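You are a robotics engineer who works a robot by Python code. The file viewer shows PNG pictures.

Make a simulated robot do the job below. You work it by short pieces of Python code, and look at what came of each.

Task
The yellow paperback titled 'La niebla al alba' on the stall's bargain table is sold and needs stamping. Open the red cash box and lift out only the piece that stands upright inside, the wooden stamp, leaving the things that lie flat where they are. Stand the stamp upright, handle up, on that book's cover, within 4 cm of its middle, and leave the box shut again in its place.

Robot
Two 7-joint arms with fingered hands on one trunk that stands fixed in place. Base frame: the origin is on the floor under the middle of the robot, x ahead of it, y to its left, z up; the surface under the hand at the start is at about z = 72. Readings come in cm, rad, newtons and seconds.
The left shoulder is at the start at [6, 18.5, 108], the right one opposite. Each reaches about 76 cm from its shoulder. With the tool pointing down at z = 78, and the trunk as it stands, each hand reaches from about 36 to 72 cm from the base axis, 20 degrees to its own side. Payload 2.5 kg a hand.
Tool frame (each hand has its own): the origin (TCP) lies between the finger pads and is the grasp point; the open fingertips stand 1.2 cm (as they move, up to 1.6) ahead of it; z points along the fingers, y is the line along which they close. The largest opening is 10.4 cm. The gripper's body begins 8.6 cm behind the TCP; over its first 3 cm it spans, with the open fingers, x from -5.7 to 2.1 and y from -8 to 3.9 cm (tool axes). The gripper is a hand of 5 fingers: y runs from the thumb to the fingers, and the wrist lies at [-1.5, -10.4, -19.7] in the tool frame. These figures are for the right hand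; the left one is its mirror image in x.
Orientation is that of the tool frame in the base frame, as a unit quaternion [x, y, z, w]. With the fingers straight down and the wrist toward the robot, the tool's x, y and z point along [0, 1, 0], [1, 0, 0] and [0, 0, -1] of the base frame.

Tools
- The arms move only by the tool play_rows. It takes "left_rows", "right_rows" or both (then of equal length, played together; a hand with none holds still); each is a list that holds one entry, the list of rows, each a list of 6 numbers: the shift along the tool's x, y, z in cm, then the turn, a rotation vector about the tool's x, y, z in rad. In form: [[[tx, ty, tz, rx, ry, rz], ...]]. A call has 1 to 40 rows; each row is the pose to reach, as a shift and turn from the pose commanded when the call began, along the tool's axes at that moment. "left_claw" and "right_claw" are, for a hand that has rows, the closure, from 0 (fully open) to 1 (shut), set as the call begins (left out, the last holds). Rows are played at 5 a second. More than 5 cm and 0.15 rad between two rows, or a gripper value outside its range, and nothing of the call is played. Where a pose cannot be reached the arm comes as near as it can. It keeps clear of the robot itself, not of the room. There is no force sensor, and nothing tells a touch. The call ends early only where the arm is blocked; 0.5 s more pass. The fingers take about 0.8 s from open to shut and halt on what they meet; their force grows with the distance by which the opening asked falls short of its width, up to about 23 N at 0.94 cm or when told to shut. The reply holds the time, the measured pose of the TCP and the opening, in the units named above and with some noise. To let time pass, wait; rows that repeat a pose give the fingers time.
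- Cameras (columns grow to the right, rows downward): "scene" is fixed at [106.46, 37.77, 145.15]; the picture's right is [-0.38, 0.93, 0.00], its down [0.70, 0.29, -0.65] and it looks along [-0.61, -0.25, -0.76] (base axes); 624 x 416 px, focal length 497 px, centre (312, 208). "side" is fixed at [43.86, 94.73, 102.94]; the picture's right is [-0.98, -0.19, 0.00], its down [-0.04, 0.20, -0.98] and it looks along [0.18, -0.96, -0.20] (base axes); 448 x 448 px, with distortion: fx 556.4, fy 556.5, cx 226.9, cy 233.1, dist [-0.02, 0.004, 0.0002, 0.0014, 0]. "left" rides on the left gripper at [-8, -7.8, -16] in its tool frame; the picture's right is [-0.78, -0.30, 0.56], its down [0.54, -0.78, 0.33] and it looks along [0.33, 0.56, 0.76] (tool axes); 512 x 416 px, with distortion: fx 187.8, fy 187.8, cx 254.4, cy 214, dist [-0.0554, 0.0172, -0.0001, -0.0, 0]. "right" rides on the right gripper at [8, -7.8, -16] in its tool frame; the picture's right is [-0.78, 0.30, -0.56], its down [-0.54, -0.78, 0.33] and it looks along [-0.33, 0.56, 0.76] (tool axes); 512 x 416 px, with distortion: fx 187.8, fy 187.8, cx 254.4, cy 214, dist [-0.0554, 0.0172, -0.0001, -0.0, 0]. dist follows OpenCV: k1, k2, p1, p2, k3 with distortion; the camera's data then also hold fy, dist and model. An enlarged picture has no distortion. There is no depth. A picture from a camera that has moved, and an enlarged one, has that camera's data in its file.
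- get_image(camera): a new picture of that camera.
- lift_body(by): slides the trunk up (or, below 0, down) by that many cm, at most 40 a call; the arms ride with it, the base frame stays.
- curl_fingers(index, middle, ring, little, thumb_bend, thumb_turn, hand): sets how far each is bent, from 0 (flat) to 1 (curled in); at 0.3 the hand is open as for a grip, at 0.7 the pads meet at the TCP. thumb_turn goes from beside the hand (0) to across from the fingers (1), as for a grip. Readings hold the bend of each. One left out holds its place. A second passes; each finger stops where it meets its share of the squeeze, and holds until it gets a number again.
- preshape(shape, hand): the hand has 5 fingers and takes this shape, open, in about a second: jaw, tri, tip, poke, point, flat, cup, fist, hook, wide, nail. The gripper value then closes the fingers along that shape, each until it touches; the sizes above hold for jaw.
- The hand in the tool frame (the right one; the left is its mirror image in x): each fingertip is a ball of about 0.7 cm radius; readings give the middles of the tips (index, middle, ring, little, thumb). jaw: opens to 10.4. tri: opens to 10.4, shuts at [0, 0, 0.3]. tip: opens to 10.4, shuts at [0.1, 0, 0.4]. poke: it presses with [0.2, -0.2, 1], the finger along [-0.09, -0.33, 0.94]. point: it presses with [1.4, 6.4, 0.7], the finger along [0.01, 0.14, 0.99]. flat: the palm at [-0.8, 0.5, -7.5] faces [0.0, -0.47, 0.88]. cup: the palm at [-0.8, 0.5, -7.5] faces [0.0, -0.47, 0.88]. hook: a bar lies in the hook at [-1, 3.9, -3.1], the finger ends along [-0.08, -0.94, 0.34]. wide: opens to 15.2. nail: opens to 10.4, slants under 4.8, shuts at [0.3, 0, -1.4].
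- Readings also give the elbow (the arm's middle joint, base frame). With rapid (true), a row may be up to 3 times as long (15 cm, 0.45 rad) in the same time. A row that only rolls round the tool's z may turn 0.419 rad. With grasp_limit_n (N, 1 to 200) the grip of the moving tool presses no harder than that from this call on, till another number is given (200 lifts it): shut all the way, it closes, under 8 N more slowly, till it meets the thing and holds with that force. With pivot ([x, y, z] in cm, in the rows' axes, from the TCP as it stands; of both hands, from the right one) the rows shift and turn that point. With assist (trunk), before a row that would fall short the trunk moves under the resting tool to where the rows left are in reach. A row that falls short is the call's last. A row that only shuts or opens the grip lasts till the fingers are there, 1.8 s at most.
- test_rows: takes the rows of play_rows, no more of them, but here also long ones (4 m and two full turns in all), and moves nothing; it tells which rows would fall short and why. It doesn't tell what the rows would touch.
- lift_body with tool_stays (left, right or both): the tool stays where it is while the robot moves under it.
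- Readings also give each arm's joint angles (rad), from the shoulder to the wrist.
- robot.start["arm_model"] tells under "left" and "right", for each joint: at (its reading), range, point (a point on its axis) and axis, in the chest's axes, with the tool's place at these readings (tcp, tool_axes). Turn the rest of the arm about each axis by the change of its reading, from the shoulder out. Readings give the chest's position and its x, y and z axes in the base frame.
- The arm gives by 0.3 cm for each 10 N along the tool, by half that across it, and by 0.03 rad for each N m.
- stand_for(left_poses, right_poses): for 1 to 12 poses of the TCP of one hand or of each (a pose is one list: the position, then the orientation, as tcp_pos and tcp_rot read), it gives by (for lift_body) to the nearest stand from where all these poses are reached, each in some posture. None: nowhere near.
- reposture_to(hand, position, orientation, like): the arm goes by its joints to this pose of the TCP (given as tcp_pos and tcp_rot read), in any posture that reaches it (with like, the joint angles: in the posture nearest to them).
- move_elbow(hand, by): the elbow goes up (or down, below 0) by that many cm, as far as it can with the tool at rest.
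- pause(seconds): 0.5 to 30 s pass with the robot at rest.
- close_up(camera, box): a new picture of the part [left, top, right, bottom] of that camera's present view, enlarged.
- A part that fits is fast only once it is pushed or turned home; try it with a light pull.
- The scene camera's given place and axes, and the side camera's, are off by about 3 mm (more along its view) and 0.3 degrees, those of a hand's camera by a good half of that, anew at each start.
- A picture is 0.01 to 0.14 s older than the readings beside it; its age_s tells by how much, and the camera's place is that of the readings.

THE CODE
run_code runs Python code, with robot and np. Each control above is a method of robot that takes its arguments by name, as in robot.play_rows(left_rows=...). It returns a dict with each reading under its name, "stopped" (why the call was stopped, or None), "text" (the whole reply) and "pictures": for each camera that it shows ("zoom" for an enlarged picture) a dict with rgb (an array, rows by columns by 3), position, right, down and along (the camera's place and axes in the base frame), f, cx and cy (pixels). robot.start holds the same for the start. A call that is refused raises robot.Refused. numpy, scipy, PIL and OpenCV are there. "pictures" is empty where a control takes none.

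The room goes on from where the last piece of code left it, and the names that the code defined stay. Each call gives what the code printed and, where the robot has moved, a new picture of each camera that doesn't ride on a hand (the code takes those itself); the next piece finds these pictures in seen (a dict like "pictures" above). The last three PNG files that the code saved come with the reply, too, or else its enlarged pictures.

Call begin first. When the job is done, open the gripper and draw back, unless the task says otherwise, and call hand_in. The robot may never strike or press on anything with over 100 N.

Request:
begin()

```text
The code runs in /workdir/runs/start0.
time: 0.0
left_tcp_pos: [37.4, 37.83, 101.18]
left_tcp_rot: [0.707, 0.707, 0.0, 0.0]
left_width: 10.35
left_shape: jaw
left_bend: [0.3, 0.3, 0.3, 0.3, 0.3, 0.97]
left_fingertips: [[-0.58, 5.75, 0.24], [1.12, 5.89, 0.4], [2.79, 5.99, 0.0], [4.27, 5.7, -1.84], [0.05, -5.93, 0.24]]
left_joint angles: [0.072, 1.377, 0.611, 1.991, 1.435, -1.66, 0.305]
left_elbow: [7.78, 45.0, 104.11]
right_tcp_pos: [52.81, -5.22, 91.75]
right_tcp_rot: [0.707, 0.707, 0.0, 0.0]
right_width: 10.36
right_shape: jaw
right_bend: [0.3, 0.3, 0.3, 0.3, 0.3, 0.97]
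right_fingertips: [[0.56, 5.81, 0.31], [-1.15, 5.9, 0.38], [-2.77, 5.87, -0.07], [-4.33, 5.74, -1.9], [0.02, -5.91, 0.22]]
right_joint angles: [1.408, 0.471, -1.239, 1.679, -2.278, 1.555, -2.053]
right_elbow: [30.79, -29.02, 104.54]
trunk travel left (down, up): [-47.5, 46.5]
chest position: [0.15, 0.04, 107.96]
chest axes: [[1.0, 0.0, 0.0], [0.0, 1.0, 0.0], [0.0, 0.0, 1.0]]
at 0 s; pictures: scene, side
```

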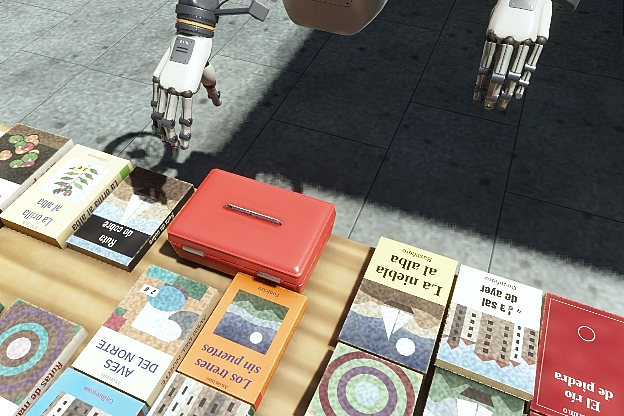

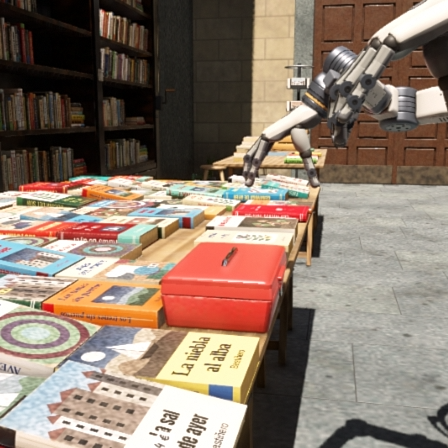

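```python
from PIL import Image
import json
print(robot.start.keys())
for k,v in robot.start['pictures'].items():
    print(k,{a:b for a,b in v.items() if a!='rgb'})
print(robot.start['arm_model'])
def save(p,name,scale=1):
    im=Image.fromarray(p['rgb'].astype(np.uint8))
    if scale!=1: im=im.resize((int(im.width*scale),int(im.height*scale)),Image.LANCZOS)
    im.save(name)
r=robot.close_up(camera='scene',box=[150,150,350,310]); zs=r['pictures']['zoom']; save(zs,'a.png'); print({a:b for a,b in zs.items() if a!='rgb'},zs['rgb'].shape)
r=robot.close_up(camera='side',box=[140,220,310,350]); zd=r['pictures']['zoom']; save(zd,'b.png')
r=robot.get_image(camera='right'); pr=r['pictures']['right']; save(pr,'c.png',2)
```

```text
dict_keys(['stopped', 'text', 'time', 'left_tcp_pos', 'left_tcp_rot', 'left_width', 'left_shape', 'left_bend', 'left_fingertips', 'left_joint angles', 'left_elbow', 'right_tcp_pos', 'right_tcp_rot', 'right_width', 'right_shape', 'right_bend', 'right_fingertips', 'right_joint angles', 'right_elbow', 'trunk travel left (down, up)', 'chest position', 'chest axes', 'pictures', 'arm_model'])
scene {'position': array([106.46,  37.77, 145.15]), 'right': array([-0.3778,  0.9259,  0.    ]), 'down': array([ 0.7002,  0.2857, -0.6542]), 'along': array([-0.6058, -0.2472, -0.7563]), 'f': 496.7, 'cx': 312.0, 'cy': 208.0, 'age_s': 0.079}
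right {'position': array([ 45.1 ,   2.69, 107.69]), 'right': array([ 0.298 , -0.7748,  0.5575]), 'down': array([-0.775 , -0.5375, -0.3326]), 'along': array([ 0.5573, -0.333 , -0.7606]), 'f': 187.8, 'cx': 254.4, 'cy': 214.0, 'fy': 187.8, 'dist': array([-0.0554,  0.0172, -0.0001, -0.    ,  0.    ]), 'model': 'radial', 'age_s': 0.037}
left {'position': array([ 29.43,  29.92, 117.44]), 'right': array([-0.2967, -0.776 , -0.5566]), 'down': array([-0.7768,  0.5351, -0.332 ]), 'along': array([ 0.5555,  0.3339, -0.7616]), 'f': 187.8, 'cx': 254.4, 'cy': 214.0, 'fy': 187.8, 'dist': array([-0.0554,  0.0172, -0.0001, -0.    ,  0.    ]), 'model': 'radial', 'age_s': 0.047}
side {'position': array([ 43.86,  94.73, 102.94]), 'right': array([-0.9826, -0.1855,  0.    ]), 'down': array([-0.038 ,  0.2011, -0.9788]), 'along': array([ 0.1816, -0.9618, -0.2047]), 'f': 556.4, 'cx': 226.9, 'cy': 233.1, 'fy': 556.5, 'dist': array([-0.02  ,  0.004 ,  0.0002,  0.0014,  0.    ]), 'model': 'radial', 'age_s': 0.09}
{'left': {'at': [0.07086, 1.37794, 0.61017, 1.9909, 1.43396, -1.66051, 0.30561], 'range': [[-1.15192, 2.96706], [-0.40143, 2.56563], [-2.56563, 2.56563], [0.03491, 2.51327], [-2.86234, 2.86234], [-2.00713, 2.00713], [-3.00197, 3.00197]], 'point': [[6.0, 12.62, 0.0], [6.0, 18.5, 0.0], [6.11, 26.45, -1.55], [7.92, 45.22, -3.93], [14.44, 44.61, 1.58], [26.9, 39.3, 12.95], [30.21, 39.3, 8.56]], 'axis': [[0.0, -1.0, 0.0], [0.9975, 0.0, 0.0708], [-0.0136, -0.9814, 0.1913], [0.6285, -0.1571, -0.7617], [-0.7045, 0.2999, -0.6432], [-0.2407, -0.9536, -0.181], [-0.6018, 0.0003, 0.7987]], 'slides': [False, False, False, False, False, False, False], 'tcp': [37.34, 37.8, -6.77], 'tool_axes': [[0.0004, 1.0, 0.0], [1.0, -0.0004, -0.0001], [-0.0001, 0.0, -1.0]]}, 'right': {'at': [1.40848, 0.47159, -1.23988,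 1.67866, -2.27748, 1.55439, -2.05216], 'range': [[-1.15192, 2.96706], [-0.40143, 2.56563], [-2.56563, 2.56563], [0.03491, 2.51327], [-2.86234, 2.86234], [-2.00713, 2.00713], [-3.00197, 3.00197]], 'point': [[6.0, -12.62, 0.0], [6.0, -18.5, 0.0], [13.12, -22.18, -1.17], [30.69, -29.08, -3.38], [35.7, -22.43, -1.41], [42.4, -6.75, 3.28], [45.71, -6.75, -1.11]], 'axis': [[0.0, -1.0, 0.0], [-0.1616, 0.0, -0.9869], [0.8791, -0.4543, -0.144], [0.0072, -0.2895, 0.9572], [0.3791, 0.8865, 0.2653], [-0.7084, 0.4625, -0.5332], [0.6015, 0.0004, -0.7988]], 'slides': [False, False, False, False, False, False, False], 'tcp': [52.83, -5.25, -16.45], 'tool_axes': [[-0.0007, 1.0, -0.0001], [1.0, 0.0007, -0.0003], [-0.0003, -0.0001, -1.0]]}}
{'position': array([106.46,  37.77, 145.15]), 'right': array([-0.3778,  0.9259,  0.    ]), 'down': array([ 0.7002,  0.2857, -0.6542]), 'along': array([-0.6058, -0.2472, -0.7563]), 'f': 1291.3, 'cx': 473.2, 'cy': 150.8, 'age_s': 0.079} (416, 624, 3)
at 0 s; pictures: a.png, b.png, c.png
```

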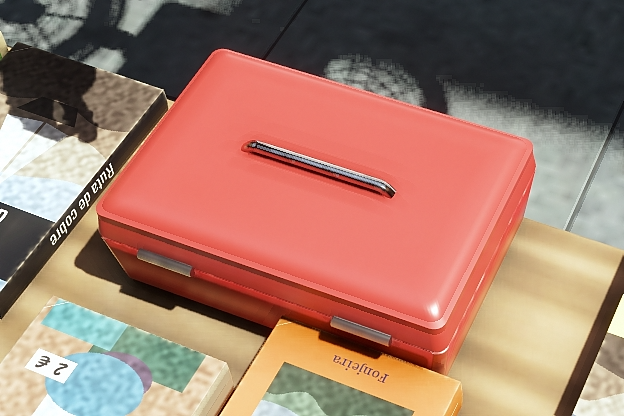

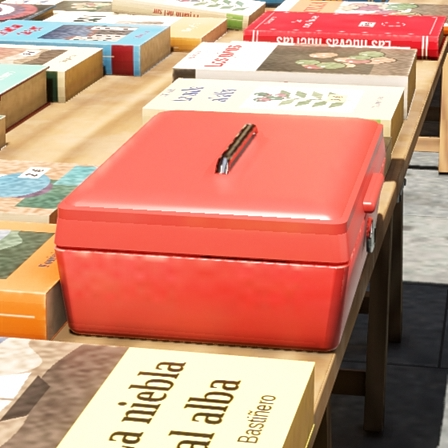

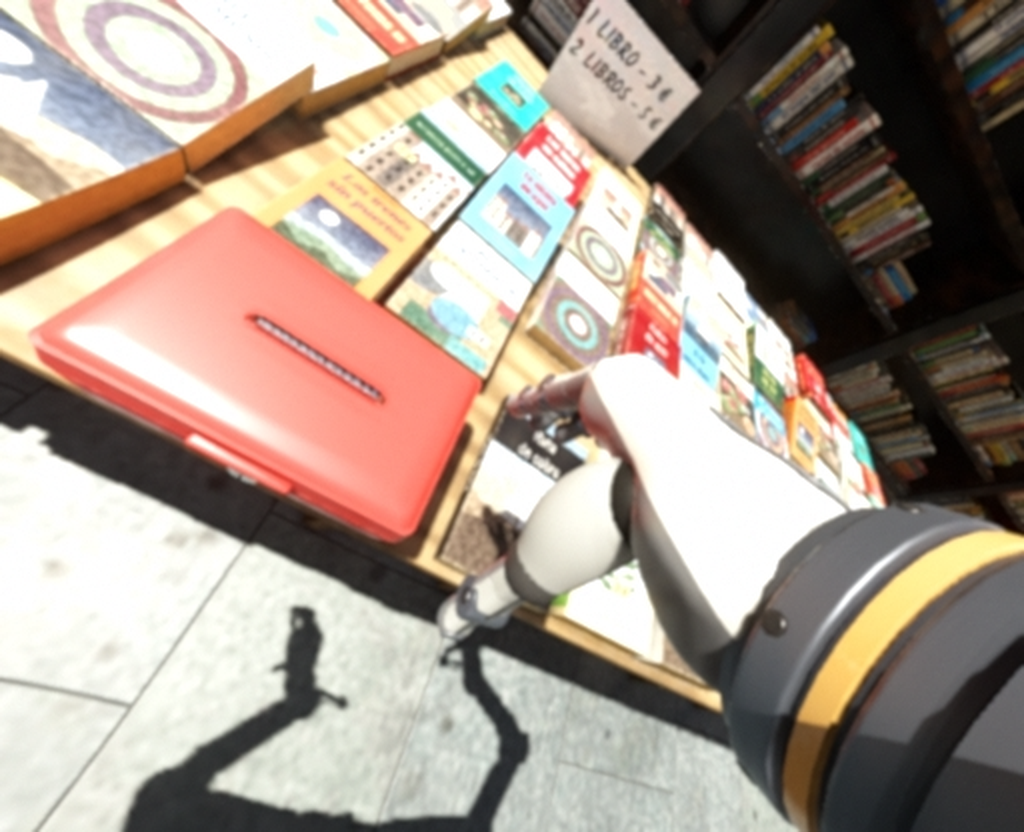

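```python
r=robot.get_image(camera='left'); pl=r['pictures']['left']; save(pl,'a.png',2)
r=robot.close_up(camera='side',box=[240,240,315,315]); zd2=r['pictures']['zoom']; save(zd2,'b.png',2)
r=robot.close_up(camera='right',box=[0,90,260,290]); zr=r['pictures']['zoom']; save(zr,'c.png',2)
print(zr['rgb'].shape)
```

```text
(416, 512, 3)
at 0 s; pictures: a.png, b.png, c.png
```

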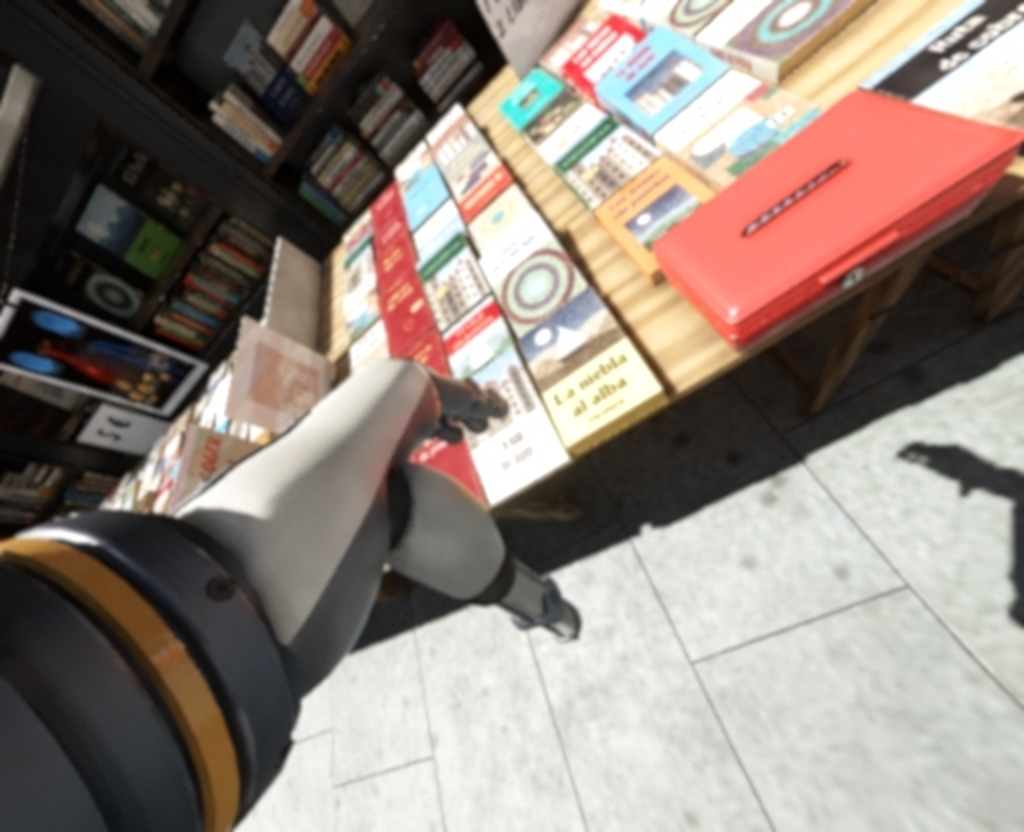

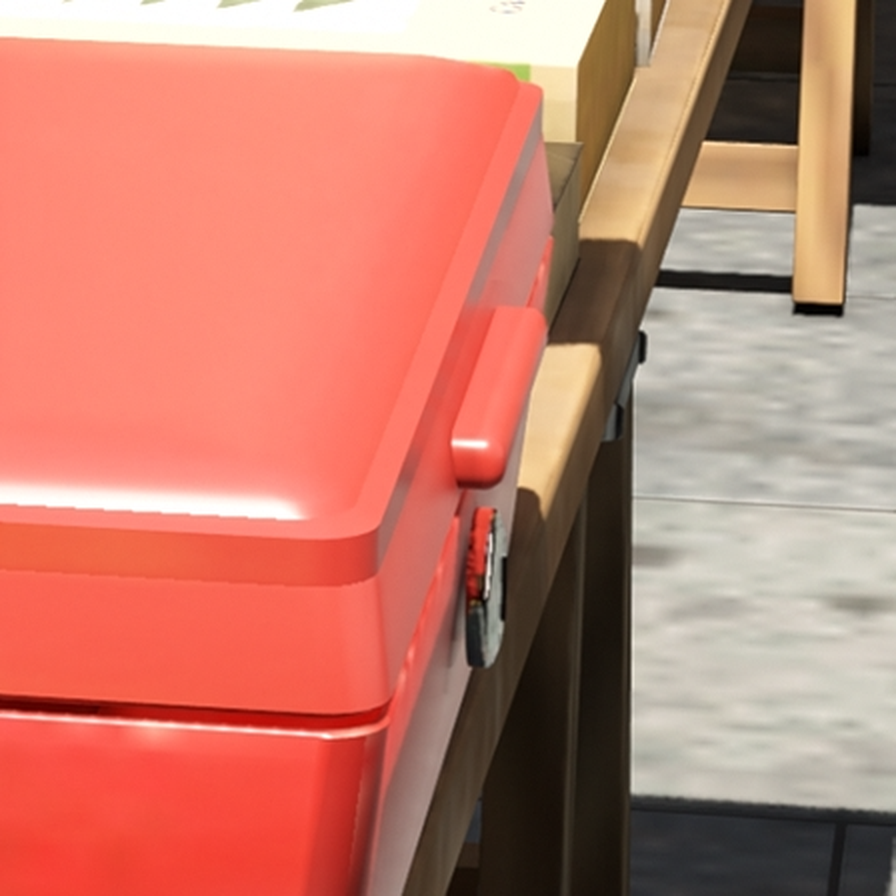

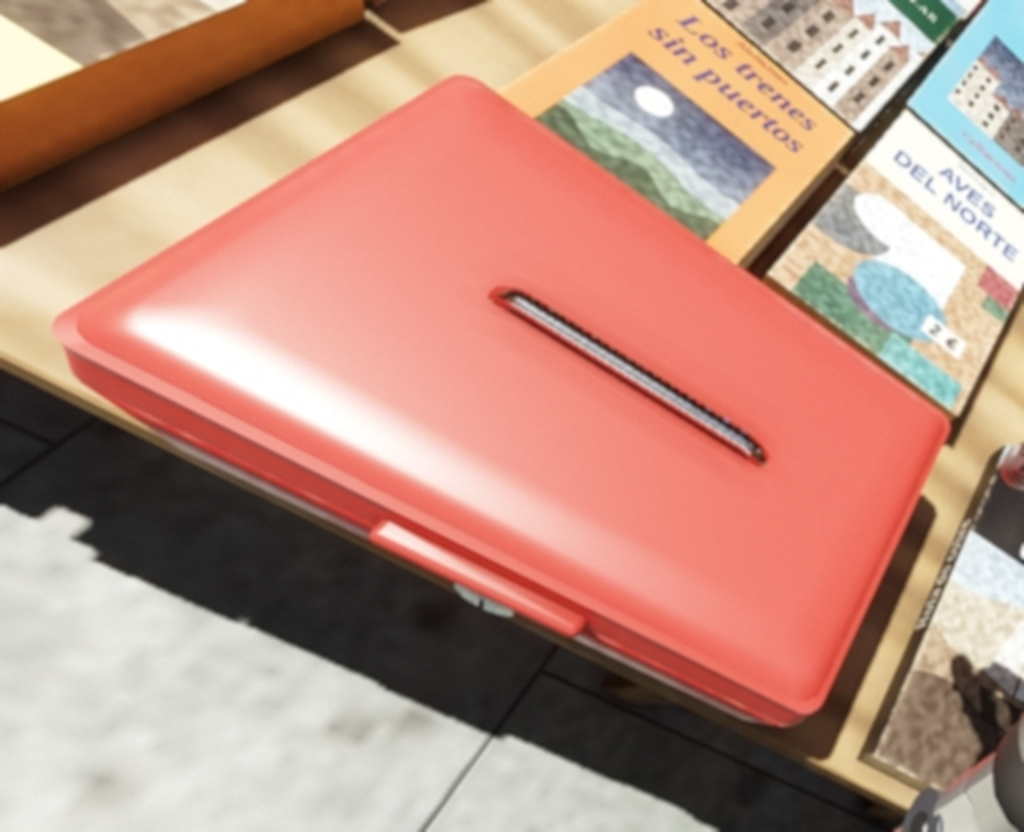

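```python
import cv2
from scipy.spatial.transform import Rotation as Rot
np.set_printoptions(precision=2,suppress=True,linewidth=150)
def ray(p,u,v,s=1):
    u=(u+0.5)/s-0.5; v=(v+0.5)/s-0.5
    fy=p.get('fy',p['f'])
    if 'dist' in p:
        K=np.array([[p['f'],0,p['cx']],[0,fy,p['cy']],[0,0,1]])
        x,y=cv2.undistortPoints(np.array([[[u,v]]],float),K,np.array(p['dist'],float))[0,0]
    else:
        x=(u-p['cx'])/p['f']; y=(v-p['cy'])/fy
    d=x*np.array(p['right'])+y*np.array(p['down'])+np.array(p['along'])
    return np.array(p['position'],float),d/np.linalg.norm(d)
def proj(p,X,s=1):
    d=np.array(X,float)-p['position']
    c=np.array([d@p['right'],d@p['down'],d@p['along']])
    x,y=c[:2]/c[2]
    if 'dist' in p:
        k1,k2,p1,p2,k3=p['dist']; r2=x*x+y*y; k=1+k1*r2+k2*r2*r2
        x,y=x*k+2*p1*x*y+p2*(r2+2*x*x), y*k+p1*(r2+2*y*y)+2*p2*x*y
    return (np.array([p['f']*x+p['cx'],p.get('fy',p['f'])*y+p['cy']])+0.5)*s-0.5
def tri(*rays):
    A=np.zeros((3,3));b=np.zeros(3)
    for o,d in rays:
        M=np.eye(3)-np.outer(d,d);A+=M;b+=M@o
    X=np.linalg.solve(A,b)
    return X,np.array([np.linalg.norm(np.cross(X-o,d)) for o,d in rays])
def onz(r,z):
    o,d=r;return o+d*(z-o[2])/d[2]
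S0=robot.start['pictures']['scene'];D0=robot.start['pictures']['side']
print('FL',tri(ray(zs,533,143),ray(zd,350,222),ray(zr,55,325,2)))
print('FR',tri(ray(zs,219,50),ray(zd,383,122),ray(zr,812,712,2)))
print('BL',tri(ray(zs,440,326),ray(zd,58,207),ray(zr,462,76,2)))
print('BR',tri(ray(zs,97,210),ray(zd,160,112),ray(zr,950,420,2)))
print('handleL',tri(ray(zs,392,194),ray(zd,222,172),ray(zr,503,296,2)))
print('handleR',tri(ray(zs,250,147),ray(zd,251,130),ray(zr,762,459,2)))
print('lipL outer top',tri(ray(zd2,503,450,2),ray(zr,371,535,2),ray(pl,822,283,2)))
print('lipR outer top',tri(ray(zd2,545,315,2),ray(zr,577,632,2),ray(pl,900,240,2)))
print('book FR',tri(ray(S0,381,237),ray(D0,259,337),ray(pl,665,391,2)))
print('book FL',tri(ray(S0,458,261),ray(D0,241,387),ray(pl,568,446,2)))
for n,(u,v) in dict(FR=(381,237),FL=(458,261),BL=(427,372),BR=(338,339)).items(): print(n,onz(ray(S0,u,v),75))
print('box bottom',onz(ray(zd,335,352),72),onz(ray(zd,70,335),72))
```

```text
FL (array([51.84, 19.55, 79.7 ]), array([0.29, 0.39, 0.45]))
FR (array([51.95, -4.66, 79.69]), array([0.42, 0.21, 0.46]))
BL (array([67.79, 19.57, 79.77]), array([0.25, 0.07, 0.27]))
BR (array([67.85, -4.53, 79.86]), array([0.39, 0.23, 0.46]))
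handleL (array([59.94, 12.74, 80.3 ]), array([0.37, 0.18, 0.4 ]))
handleR (array([59.92,  2.21, 80.39]), array([0.5 , 0.06, 0.5 ]))
lipL outer top (array([51.07, 10.48, 78.25]), array([0.13, 0.17, 0.06]))
lipR outer top (array([51.  ,  3.68, 78.09]), array([0.12, 0.38, 0.4 ]))
book FR (array([52.05, 28.35, 75.24]), array([0.45, 0.25, 0.46]))
book FL (array([52.37, 41.97, 75.39]), array([0.49, 0.04, 0.49]))
FR [51.95 28.77 75.  ]
FL [51.93 42.48 75.  ]
BL [73.12 42.21 75.  ]
BR [73.16 28.45 75.  ]
box bottom [52.26 18.64 72.  ] [67.41 18.91 72.  ]
at 0 s; pictures: none, as the robot has not moved
```

```python
def ony(r,y):
    o,d=r;return o+d*(y-o[1])/d[1]
def onx(r,x):
    o,d=r;return o+d*(x-o[0])/d[0]
for n,(u,v,y) in dict(lip_in_top=(453,438,10.7),lip_in_bot=(455,485,10.7),lip_out_bot=(500,485,10.7),lip_out_top=(505,445,10.7),
    lock_top=(487,508,7.4),lock_bot=(485,667,7.4),lock_out=(507,590,7.4),lock_in=(467,590,8.3),seamFL=(385,712,19.3),rimtopFL=(378,530,19.3),rimbotFL=(378,578,19.3),seam_mid=(0,700,19.6)).items():
    print(n,ony(ray(zd2,u,v,2),y))
print(ony(ray(zd,56,248),19.4),ony(ray(zd,58,207),19.4),ony(ray(zd,347,264),19.4),ony(ray(zd,335,352),19.0),ony(ray(zd,70,333),19.0))
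for u,v in [(140,255),(191,272),(332,322),(390,341)]:
    print(onx(ray(zs,u,v),68.2))
r=robot.close_up(camera='scene',box=[165,225,305,305]); z=r['pictures']['zoom']; save(z,'a.png',1.5)
r=robot.close_up(camera='side',box=[145,255,220,330]); z=r['pictures']['zoom']; save(z,'b.png',1.5)
r=robot.close_up(camera='left',box=[360,80,490,185]); z=r['pictures']['zoom']; save(z,'c.png',1.5)
```

```text
lip_in_top [51.59 10.7  78.39]
lip_in_bot [51.55 10.7  77.75]
lip_out_bot [50.96 10.7  77.79]
lip_out_top [50.91 10.7  78.33]
lock_top [51.41  7.4  76.46]
lock_bot [51.4   7.4  74.19]
lock_out [51.12  7.4  75.31]
lock_in [51.58  8.3  75.56]
seamFL [51.55 19.3  77.47]
rimtopFL [51.67 19.3  79.73]
rimbotFL [51.66 19.3  79.13]
seam_mid [56.15 19.6  77.44]
[67.96 19.4  77.31] [67.78 19.4  79.71] [51.6 19.4 77.4] [52.22 19.   72.15] [67.38 19.   72.16]
[68.2  -1.44 76.64]
[68.2   2.42 76.77]
[68.2  12.58 76.76]
[68.2  16.59 76.95]
at 0 s; pictures: a.png, b.png, c.png
```

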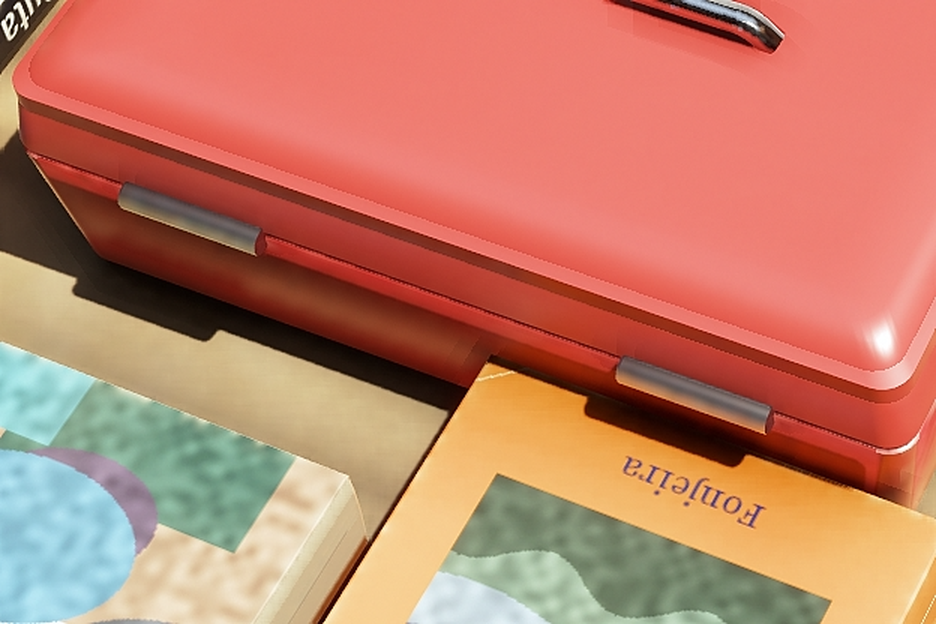

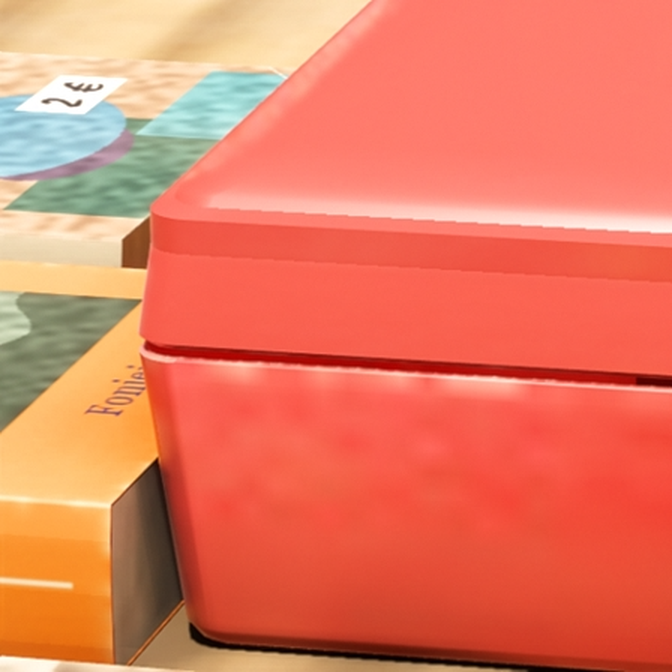

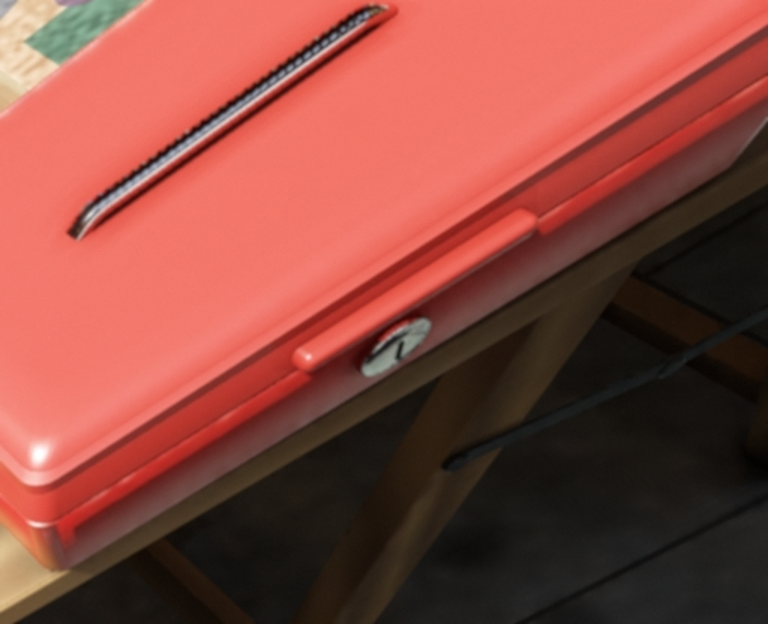

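```python
from scipy.spatial.transform import Slerp
ST=dict(robot.start)
def upd(r):
    for k,v in r.items():
        if k not in('pictures',): ST[k]=v
    return r
def pose(h): return np.array(ST[h+'_tcp_pos'],float),Rot.from_quat(ST[h+'_tcp_rot'])
def ori(pitch,yaw=0,roll=0):
    # pitch: tool z below horizontal (90 = straight down); yaw about base z; roll about tool z
    p=np.radians(pitch)
    z=np.array([np.cos(p),0,-np.sin(p)]);y=np.array([np.sin(p),0,np.cos(p)]);x=np.cross(y,z)
    return Rot.from_euler('z',yaw,degrees=True)*Rot.from_matrix(np.c_[x,y,z])*Rot.from_euler('z',roll,degrees=True)
def interp(p0,R0,wps,step=2.5,astep=0.1):
    out=[]
    for p1,R1 in wps:
        p1=np.array(p1,float)
        n=max(1,int(np.ceil(max(np.linalg.norm(p1-p0)/step,(R0.inv()*R1).magnitude()/astep))))
        rv=(R0.inv()*R1).as_rotvec()
        for i in range(1,n+1): out.append((p0+(p1-p0)*i/n,R0*Rot.from_rotvec(rv*i/n)))
        p0,R0=p1,R1
    return out
def torows(p0,R0,ps):
    return [[float(a) for a in np.r_[R0.inv().apply(p-p0),(R0.inv()*R).as_rotvec()]] for p,R in ps]
def test(h,wps,step=4.5,astep=0.14):
    p0,R0=pose(h); rows=torows(p0,R0,interp(p0,R0,wps,step,astep))
    r=robot.test_rows(**{h+'_rows':[rows[:40]]}); print(len(rows),r['text']); return r
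def show(h):
    p,R=pose(h); M=R.as_matrix()
    print(h,'t',ST['time'],'tcp',p,'z',M[:,2],'y',M[:,1],'w',ST[h+'_width'],'q',ST[h+'_joint angles'],'elbow',ST[h+'_elbow'])
    print('   tips',np.round(tips(h),2).tolist())
def tips(h):
    p,R=pose(h); return p+R.apply(np.array(ST[h+'_fingertips']))
def move(h,wps,step=2.5,astep=0.1,claw=None,hold=0,quiet=False,**kw):
    p0,R0=pose(h); ps=interp(p0,R0,wps,step,astep); ps+= [ps[-1]]*hold
    while ps:
        p0,R0=pose(h); ch,ps=ps[:40],ps[40:]
        a={h+'_rows':[torows(p0,R0,ch)]}
        if claw is not None: a[h+'_claw']=claw
        r=upd(robot.play_rows(**a,**kw))
        e=np.linalg.norm(pose(h)[0]-ch[-1][0])
        if r['stopped'] or e>0.6:
            print('STOP',r['stopped'],'err',e); print(r['text']); show(h); return False
    if not quiet: show(h)
    return True
def pic(cam,name=None,box=None,s=1):
    if box is None: p=robot.get_image(camera=cam)['pictures'][cam]
    else: p=robot.close_up(camera=cam,box=[int(b) for b in box])['pictures']['zoom']
    if name: save(p,name,s)
    return p
Rr=ori(20,25)
th=np.array([0,-4.2,0.8])
pr_=np.array([46,5,77])-Rr.apply(th); print(pr_)
test('right',[([42,-5,93],ori(90)),([42,0,90],Rr),(pr_,Rr),(pr_+[5,0,0],Rr),(pr_+[6,0,6],Rr)])
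Rl=ori(20,-10)
test('left',[([42,25,95],Rl),([50,16,85],Rl),([55,16,85],Rl),([62,16,93],ori(40,-10)),([72,16,92],ori(60,-5))])
```

```text
[46.62  5.29 81.22]
20 right hand would fall short: row 8, 9, 10, 11, 12, 13, 14, 15, 16, 17, 18, 19, 20 (row 8: joint 4, 5 at its end (1 is at the shoulder); short by 0.5 cm and 0.105 rad; another posture of the arm reaches the last pose; with assist the robot looks for a place from which the rows are in reach)
right fingertips at the last pose, as now bent (base frame): [[54.4, 6.8, 92.4], [55.3, 5.3, 92.4], [55.6, 3.6, 92.6], [54.6, 1.4, 93.0], [51.0, 4.5, 81.4]]
21 every row is in reach
left fingertips at the last pose, as now bent (base frame): [[77.0, 14.9, 94.7], [77.3, 16.6, 94.6], [77.4, 18.3, 95.0], [76.3, 19.9, 96.5], [66.9, 16.4, 88.9]]
at 0 s; pictures: scene, side
```

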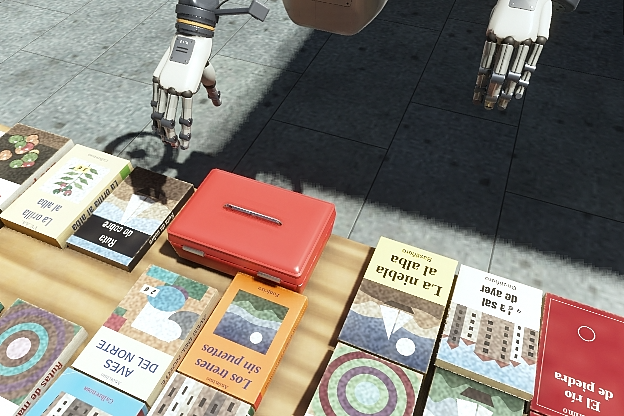

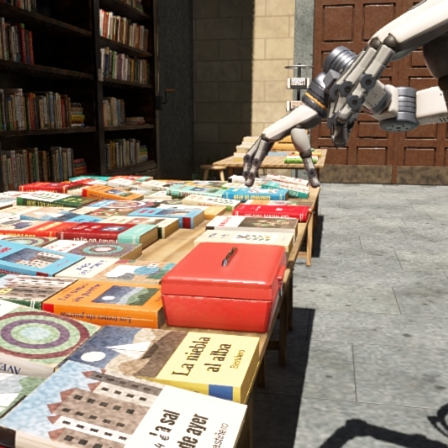

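```python
from scipy.optimize import least_squares
AM=robot.start['arm_model']
def fk(h,q,chest=None):
    m=AM[h]; R=np.eye(3);t=np.zeros(3);pts=[]
    for i in range(7):
        a=np.array(m['axis'][i]);a/=np.linalg.norm(a);p=np.array(m['point'][i])
        pts.append(R@p+t)
        Ri=Rot.from_rotvec(a*(q[i]-m['at'][i])).as_matrix()
        t=R@(p-Ri@p)+t;R=R@Ri
    c=np.array(ST['chest position'] if chest is None else chest)
    return R@np.array(m['tcp'])+t+c,Rot.from_matrix(R@np.array(m['tool_axes']).T),np.array(pts)+c
def ik(h,p,R,q0,chest=None,w=0.02):
    lo,hi=np.array(AM[h]['range']).T
    def f(q):
        a,b,_=fk(h,q,chest); return np.r_[(a-p)/10,(R.inv()*b).as_rotvec()*2,w*(q-q0)]
    s=least_squares(f,np.clip(q0,lo+.02,hi-.02),bounds=(lo+.01,hi-.01))
    a,b,pts=fk(h,s.x,chest)
    return s.x,np.linalg.norm(a-p),(R.inv()*b).magnitude(),pts
rng=np.random.default_rng(0)
lo,hi=np.array(AM['right']['range']).T
for i in range(14):
    q,e,ea,pts=ik('right',np.array([44,3,90.]),Rr,rng.uniform(lo,hi)*0.7)
    if e<0.3: print(q,round(e,2),round(ea,3),pts[3],pts[5])
print(fk('left',ST['left_joint angles'])[0],fk('right',ST['right_joint angles'])[0])
```

```text
[ 1.03  0.61 -1.91  2.09  2.02  1.35 -1.2 ] 0.01 0.0 [ 25.72 -32.34  95.42] [24.6  -7.7  86.93]
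[-0.38 -0.39 -0.2   2.1   1.44 -0.47 -1.77] 0.01 0.001 [-1.33 -7.79 84.23] [24.6  -7.71 86.96]
[-0.24  0.03 -0.46  2.09 -1.29  0.01  1.21] 0.01 0.001 [  1.52 -18.45  81.29] [24.6  -7.71 86.93]
[-0.24  0.04 -0.46  2.09 -0.82  0.    0.75] 0.0 0.0 [  1.58 -18.58  81.28] [24.6  -7.71 86.94]
[-0.24  0.04 -0.46  2.1   0.05  0.   -0.13] 0.0 0.0 [  1.59 -18.6   81.27] [24.6  -7.7  86.94]
[-0.27 -0.04 -0.41  2.09  1.56 -0.09 -1.69] 0.01 0.001 [  0.64 -16.47  81.53] [24.6  -7.7  86.92]
[ 0.23  0.54 -1.03  2.1  -1.38 -0.69  1.69] 0.01 0.001 [ 12.66 -30.79  84.75] [24.6  -7.7  86.97]
[ 0.46  0.62 -1.28  2.1  -1.31 -0.9   1.76] 0.0 0.0 [ 16.82 -32.59  87.48] [24.6  -7.7  86.96]
[-0.23  0.04 -0.47  2.1  -1.71 -0.01  1.63] 0.0 0.0 [  1.66 -18.74  81.26] [24.6  -7.71 86.95]
[ 37.5   37.81 101.24] [52.97 -5.19 91.52]
at 0 s; pictures: none, as the robot has not moved
```

```python
move('right',[([48,-10,102],ori(90))])
q,e,ea,pts=ik('right',np.array([45,-6,100.]),Rr,np.array([0.23,0.54,-1.03,2.1,-1.38,-0.69,1.69]));print(q,e,ea,pts[3])
r=upd(robot.reposture_to(hand='right',position=[45,-6,100],orientation=Rr.as_quat().tolist(),like=q.tolist()))
print(r['stopped']);show('right')
test('right',[([44,2,90],Rr),(pr_,Rr),(pr_+[5,0,0],Rr),(pr_+[6,0,6],Rr)])
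```

```text
right t 1.5 tcp [ 48.07 -10.16 101.72] z [ 0.  0. -1.] y [1. 0. 0.] w 10.38 q [1.59, 0.634, -1.084, 1.857, -2.028, 1.775, -2.091] elbow [28.85, -33.04, 109.34]
   tips [[53.88, -9.6, 101.41], [53.97, -11.31, 101.34], [53.94, -12.93, 101.79], [53.81, -14.49, 103.62], [42.16, -10.14, 101.5]]
[ 0.41  0.96 -0.86  2.42 -0.87 -0.72  1.62] 0.002088677637437696 0.00020210929129918832 [ 14.01 -39.77  93.23]
Traceback (most recent call last):
  File "code7", line 4, in <module>
    r=upd(robot.reposture_to(hand='right',position=[45,-6,100],orientation=Rr.as_quat().tolist(),like=q.tolist()))
          ~~~~~~~~~~~~~~~~~~^^^^^^^^^^^^^^^^^^^^^^^^^^^^^^^^^^^^^^^^^^^^^^^^^^^^^^^^^^^^^^^^^^^^^^^^^^^^^^^^^^^^^
Refused: it found no way there; nothing moved
at 2 s; pictures: scene, side
```

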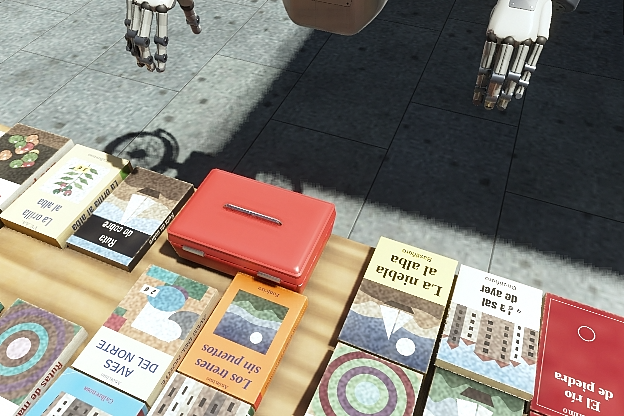

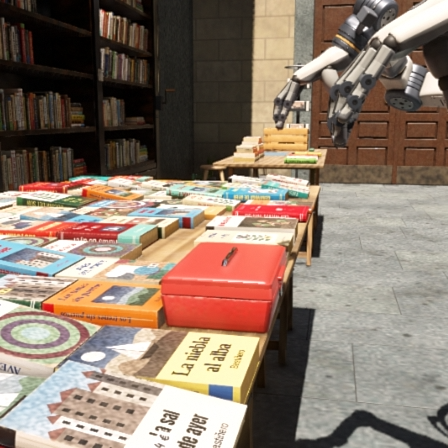

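```python
q0=np.array(ST['right_joint angles'])
def pathinfo(h,q0,q1):
    P=np.array([fk(h,q0+(q1-q0)*t)[0] for t in np.linspace(0,1,21)])
    a,b=P[0],P[-1]; d=b-a; t=np.clip((P-a)@d/(d@d+1e-9),0,1)
    dev=np.linalg.norm(P-(a+t[:,None]*d),axis=1).max()
    return round(dev,1),round(min(a[2],b[2])-P[:,2].min(),1),P[:,0].max().round(1)
for tgt in ([45,-6,100],[48,-10,95],[46,0,92],[52,-10,100],[50,-20,95]):
    print(tgt)
    for qs in ([0.23,0.54,-1.03,2.1,-1.38,-0.69,1.69],[1.03,0.61,-1.91,2.09,2.02,1.35,-1.2],[-0.24,0.04,-0.46,2.1,0.05,0,-0.13],[-0.27,-0.04,-0.41,2.09,1.56,-0.09,-1.69],[0.2,0.4,-0.6,2.1,2,0.5,-1.69]):
        q,e,ea,pts=ik('right',np.array(tgt,float),Rr,np.array(qs))
        print('   ',q,round(e,2),pathinfo('right',q0,q))
for t in np.linspace(0,1,6):
    q=q0+(np.array([0.41,0.96,-0.86,2.42,-0.87,-0.72,1.62])-q0)*t
    p,R,pts=fk('right',q);print(p,R.as_matrix()[:,2],R.as_matrix()[:,1])
```

```text
[45, -6, 100]
    [ 0.41  0.96 -0.86  2.42 -0.87 -0.72  1.62] 0.0 (np.float64(14.8), np.float64(0.7), np.float64(48.1))
    [ 1.28  1.08 -1.81  2.42  2.2   1.09 -1.15] 0.0 (np.float64(32.5), np.float64(4.1), np.float64(48.1))
    [-0.07  0.28 -0.21  2.42  0.28 -0.4   0.04] 0.0 (np.float64(27.1), np.float64(0.9), np.float64(48.1))
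    [-0.12 -0.29  0.04  2.42  0.89 -0.76 -0.89] 0.0 (np.float64(35.1), np.float64(0.0), np.float64(49.2))
    [ 0.2   0.82 -0.62  2.42  2.39  0.57 -1.75] 0.0 (np.float64(32.3), np.float64(2.7), np.float64(48.1))
[48, -10, 95]
    [ 0.25  1.   -0.75  2.2  -1.27 -0.55  2.07] 0.0 (np.float64(13.5), np.float64(0.0), np.float64(49.1))
    [ 1.22  1.13 -1.88  2.2   1.94  1.02 -0.85] 0.0 (np.float64(30.2), np.float64(0.0), np.float64(48.1))
    [-0.09  0.48 -0.18  2.2   0.35 -0.09  0.13] 0.0 (np.float64(25.1), np.float64(0.0), np.float64(48.6))
    [-0.12  0.07  0.05  2.2   1.27 -0.46 -1.01] 0.0 (np.float64(32.3), np.float64(0.0), np.float64(52.5))
    [-0.03  0.67 -0.33  2.2   2.09  0.19 -1.5 ] 0.0 (np.float64(29.9), np.float64(0.0), np.float64(50.6))
[46, 0, 92]
    [ 0.28  0.64 -0.96  2.14 -1.26 -0.65  1.7 ] 0.0 (np.float64(13.8), np.float64(0.0), np.float64(48.1))
    [ 1.11  0.74 -1.89  2.14  2.05  1.27 -1.13] 0.0 (np.float64(33.3), np.float64(0.0), np.float64(48.1))
    [-0.15  0.12 -0.39  2.14  0.12 -0.09 -0.06] 0.0 (np.float64(27.1), np.float64(0.0), np.float64(48.1))
    [-0.25 -0.18 -0.21  2.14  1.23 -0.34 -1.35] 0.0 (np.float64(33.4), np.float64(0.0), np.float64(50.5))
    [ 0.05  0.45 -0.68  2.14  1.9   0.39 -1.62] 0.0 (np.float64(31.4), np.float64(0.0), np.float64(48.3))
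[52, -10, 100]
    [ 0.51  0.98 -0.78  2.15 -0.91 -0.49  1.85] 0.0 (np.float64(14.7), np.float64(0.0), np.float64(52.0))
    [ 1.34  1.12 -1.76  2.15  2.13  0.86 -0.88] 0.0 (np.float64(30.2), np.float64(3.2), np.float64(52.0))
    [ 0.16  0.46 -0.19  2.15  0.44 -0.28  0.13] 0.0 (np.float64(26.6), np.float64(0.2), np.float64(52.5))
    [ 0.14 -0.07  0.13  2.15  1.   -0.68 -0.79] 0.0 (np.float64(35.0), np.float64(0.0), np.float64(55.1))
    [ 0.34  0.85 -0.55  2.15  2.4   0.36 -1.57] 0.0 (np.float64(31.2), np.float64(1.8), np.float64(53.4))
[50, -20, 95]
    [ 0.37  1.33 -0.87  2.02 -1.65 -0.66  2.78] 0.0 (np.float64(8.3), np.float64(1.1), np.float64(55.6))
    [ 1.26  1.37 -1.87  2.02  1.62  0.86 -0.36] 0.0 (np.float64(23.2), np.float64(0.0), np.float64(50.0))
    [-0.13  0.84 -0.05  2.02  0.44  0.18  0.41] 0.0 (np.float64(17.8), np.float64(0.0), np.float64(50.3))
    [-0.1   0.46  0.19  2.02  1.93 -0.38 -1.28] 0.0 (np.float64(28.7), np.float64(0.0), np.float64(55.8))
    [-0.12  0.62  0.09  2.02  2.3  -0.23 -1.57] 0.0 (np.float64(28.2), np.float64(0.0), np.float64(55.7))
[ 48.12 -10.15 101.7 ] [-0. -0. -1.] [ 1.  0. -0.]
[44.41  1.94 99.62] [-0.16  0.77 -0.62] [ 0.91 -0.13 -0.4 ]
[ 41.24   7.17 103.99] [-0.01  0.98  0.2 ] [ 0.39  0.19 -0.9 ]
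[ 42.11   5.27 107.31] [0.55 0.64 0.53] [-0.32  0.75 -0.58]
[ 44.35   0.09 105.5 ] [0.93 0.34 0.12] [-0.36  0.82  0.45]
[ 45.13  -6.11 100.08] [ 0.86  0.39 -0.34] [0.31 0.14 0.94]
at 2 s; pictures: none, as the robot has not moved
```

```python
done=False
for tgt,R_,like in [([50,-20,100],ori(20,15),[0.37,1.2,-0.87,2.02,-1.4,-0.66,2.3]),([50,-20,100],ori(20,15),None),([48,-10,98],Rr,None),([48,-25,100],ori(20,0),None)]:
    try:
        kw={} if like is None else dict(like=like)
        r=upd(robot.reposture_to(hand='right',position=tgt,orientation=R_.as_quat().tolist(),**kw)); print('ok',tgt,r['stopped']); done=True; break
    except robot.Refused as e: print(tgt,e)
show('right')
if done: test('right',[([44,2,90],Rr),(pr_,Rr),(pr_+[5,0,0],Rr),(pr_+[6,0,6],Rr)])
```

```text
[50, -20, 100] it found no way there; nothing moved
[50, -20, 100] it found no way there; nothing moved
[48, -10, 98] it found no way there; nothing moved
[48, -25, 100] it found no way there; nothing moved
right t 1.5 tcp [ 48.07 -10.16 101.72] z [ 0.  0. -1.] y [1. 0. 0.] w 10.38 q [1.59, 0.634, -1.084, 1.857, -2.028, 1.775, -2.091] elbow [28.85, -33.04, 109.34]
   tips [[53.88, -9.6, 101.41], [53.97, -11.31, 101.34], [53.94, -12.93, 101.79], [53.81, -14.49, 103.62], [42.16, -10.14, 101.5]]
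at 2 s; pictures: scene, side
```

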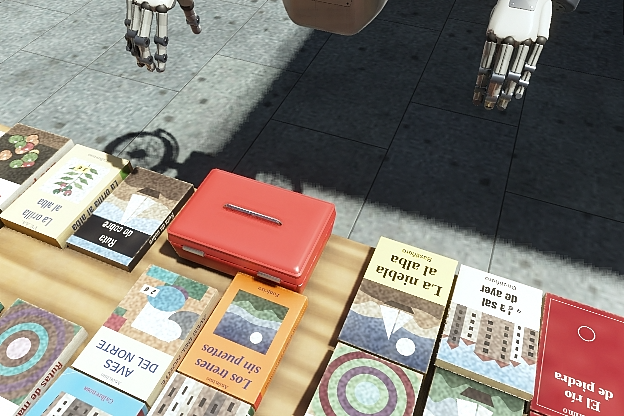

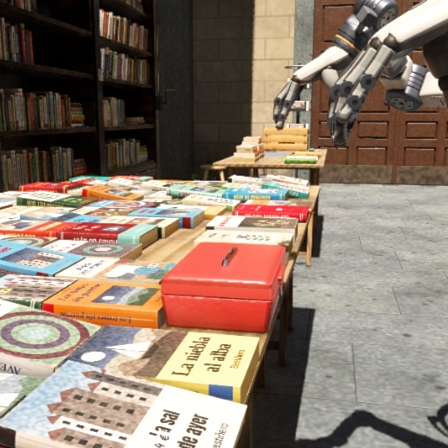

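```python
qa=np.array([0.9,0.9,-0.9,1.9,-2.0,0.9,-2.09])
qb=np.array([0.5,0.9,-0.7,1.9,-1.7,0.2,-1.8])
qc=np.array([0.5,0.9,-0.7,1.9,-1.4,-0.2,0.0])
qd=np.array([0.45,0.95,-0.78,2.1,-1.0,-0.5,1.8])
seq=[q0,qa,qb,qc,qd]
for a,b in zip(seq[:-1],seq[1:]):
    p,R,pts=fk('right',b);print(p,R.as_matrix()[:,2],R.as_matrix()[:,1],pts[3],pts[5],pathinfo('right',a,b))
```

```text
[49.61 -7.17 88.58] [-0.03  0.64 -0.77] [ 1.    0.03 -0.01] [ 21.04 -38.63  97.74] [ 39.77 -21.23 102.92] (np.float64(1.2), np.float64(0.0), np.float64(49.8))
[50.78 -5.86 95.25] [0.16 0.98 0.07] [ 0.97 -0.15 -0.22] [ 16.03 -38.8   93.08] [ 37.15 -23.59  94.71] (np.float64(2.5), np.float64(0.0), np.float64(50.8))
[ 56.9  -15.66 101.61] [ 0.79 -0.01  0.62] [ 0.33  0.85 -0.41] [ 16.03 -38.8   93.08] [ 37.15 -23.59  94.71] (np.float64(2.3), np.float64(0.0), np.float64(56.9))
[ 52.76 -11.02  96.87] [ 0.88  0.31 -0.37] [0.31 0.21 0.93] [ 14.77 -39.6   93.41] [ 32.74 -20.73  94.55] (np.float64(1.5), np.float64(0.0), np.float64(56.9))
at 2 s; pictures: none, as the robot has not moved
```

```python
upd(robot.lift_body(by=8))
for q in [qa,qb,qc,qd]:
    p,R,_=fk('right',q)
    try:
        r=upd(robot.reposture_to(hand='right',position=p.tolist(),orientation=R.as_quat().tolist(),like=q.tolist())); print('ok',r['stopped']); show('right')
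    except robot.Refused as e: print(q,e); break
```

```text
ok None
right t 4.9 tcp [49.49 -7.1  96.49] z [-0.03  0.63 -0.77] y [ 1.    0.03 -0.01] w 10.38 q [0.922, 0.904, -0.923, 1.901, -2.0, 0.892, -2.075] elbow [21.14, -38.84, 105.62]
   tips [[55.28, -6.29, 96.56], [55.4, -7.56, 95.42], [55.41, -9.1, 94.74], [55.36, -11.47, 95.16], [43.58, -7.13, 96.38]]
ok None
right t 6.4 tcp [ 50.7   -5.84 103.21] z [0.16 0.98 0.07] y [ 0.97 -0.15 -0.22] w 10.38 q [0.497, 0.894, -0.691, 1.897, -1.7, 0.208, -1.801] elbow [15.99, -38.77, 100.84]
   tips [[56.47, -6.44, 102.51], [56.22, -6.21, 100.83], [55.79, -6.48, 99.23], [55.04, -8.1, 97.61], [45.04, -4.76, 104.53]]
ok None
right t 9.1 tcp [ 56.83 -15.54 109.53] z [ 0.79 -0.01  0.62] y [ 0.33  0.85 -0.4 ] w 10.38 q [0.469, 0.873, -0.658, 1.894, -1.433, -0.171, 0.01] elbow [15.45, -38.68, 100.39]
   tips [[59.27, -10.87, 106.99], [58.46, -9.91, 108.16], [57.25, -9.09, 108.98], [54.95, -8.37, 108.96], [55.08, -20.6, 112.04]]
ok None
right t 11.7 tcp [ 52.57 -11.08 104.8 ] z [ 0.87  0.31 -0.37] y [0.31 0.21 0.93] w 10.38 q [0.534, 0.997, -0.892, 2.098, -1.03, -0.552, 1.881] elbow [14.98, -40.24, 103.23]
   tips [[54.46, -9.24, 110.01], [55.18, -10.78, 110.22], [55.38, -12.43, 110.5], [54.31, -14.47, 111.19], [50.9, -12.24, 99.25]]
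at 12 s; pictures: scene, side
```

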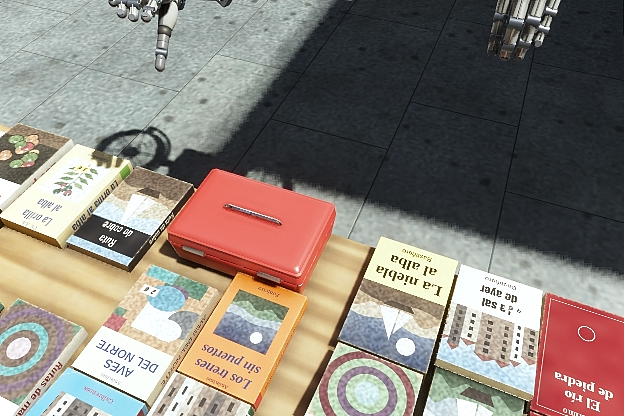

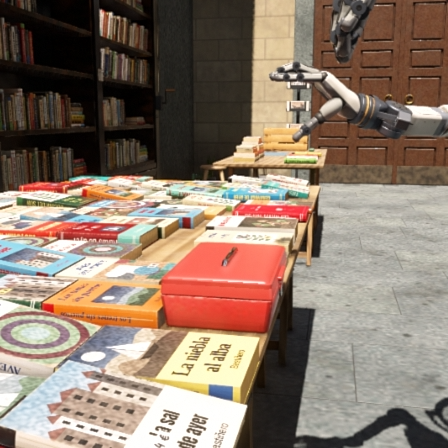

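```python
upd(robot.lift_body(by=-8))
Rr=ori(12,25)
move('right',[([45,3,90],Rr),([45,4,82],Rr)],claw=0.4)
print(ST['right_fingertips'],ST['right_bend'])
zd3=pic('side','a.png',[220,180,380,340],2)
pr1=pic('right','b.png',None,2)
```

```text
right t 15.8 tcp [45.15  4.13 82.06] z [ 0.89  0.41 -0.2 ] y [0.19 0.08 0.98] w 6.18 q [0.33, 0.431, -1.255, 1.592, -1.904, -0.979, 2.3] elbow [14.84, -28.15, 84.35]
   tips [[45.94, 5.13, 85.68], [46.59, 3.65, 85.66], [46.97, 2.07, 85.86], [46.66, 0.15, 86.23], [44.71, 3.89, 78.23]]
[[0.59, 3.77, 0.38], [-1.02, 3.75, 0.36], [-2.62, 3.89, 0.01], [-4.23, 4.04, -1.12], [-0.05, -3.85, 0.29]] [0.46, 0.46, 0.46, 0.45, 0.46, 0.99]
at 16 s; pictures: scene, side, a.png, b.png
```

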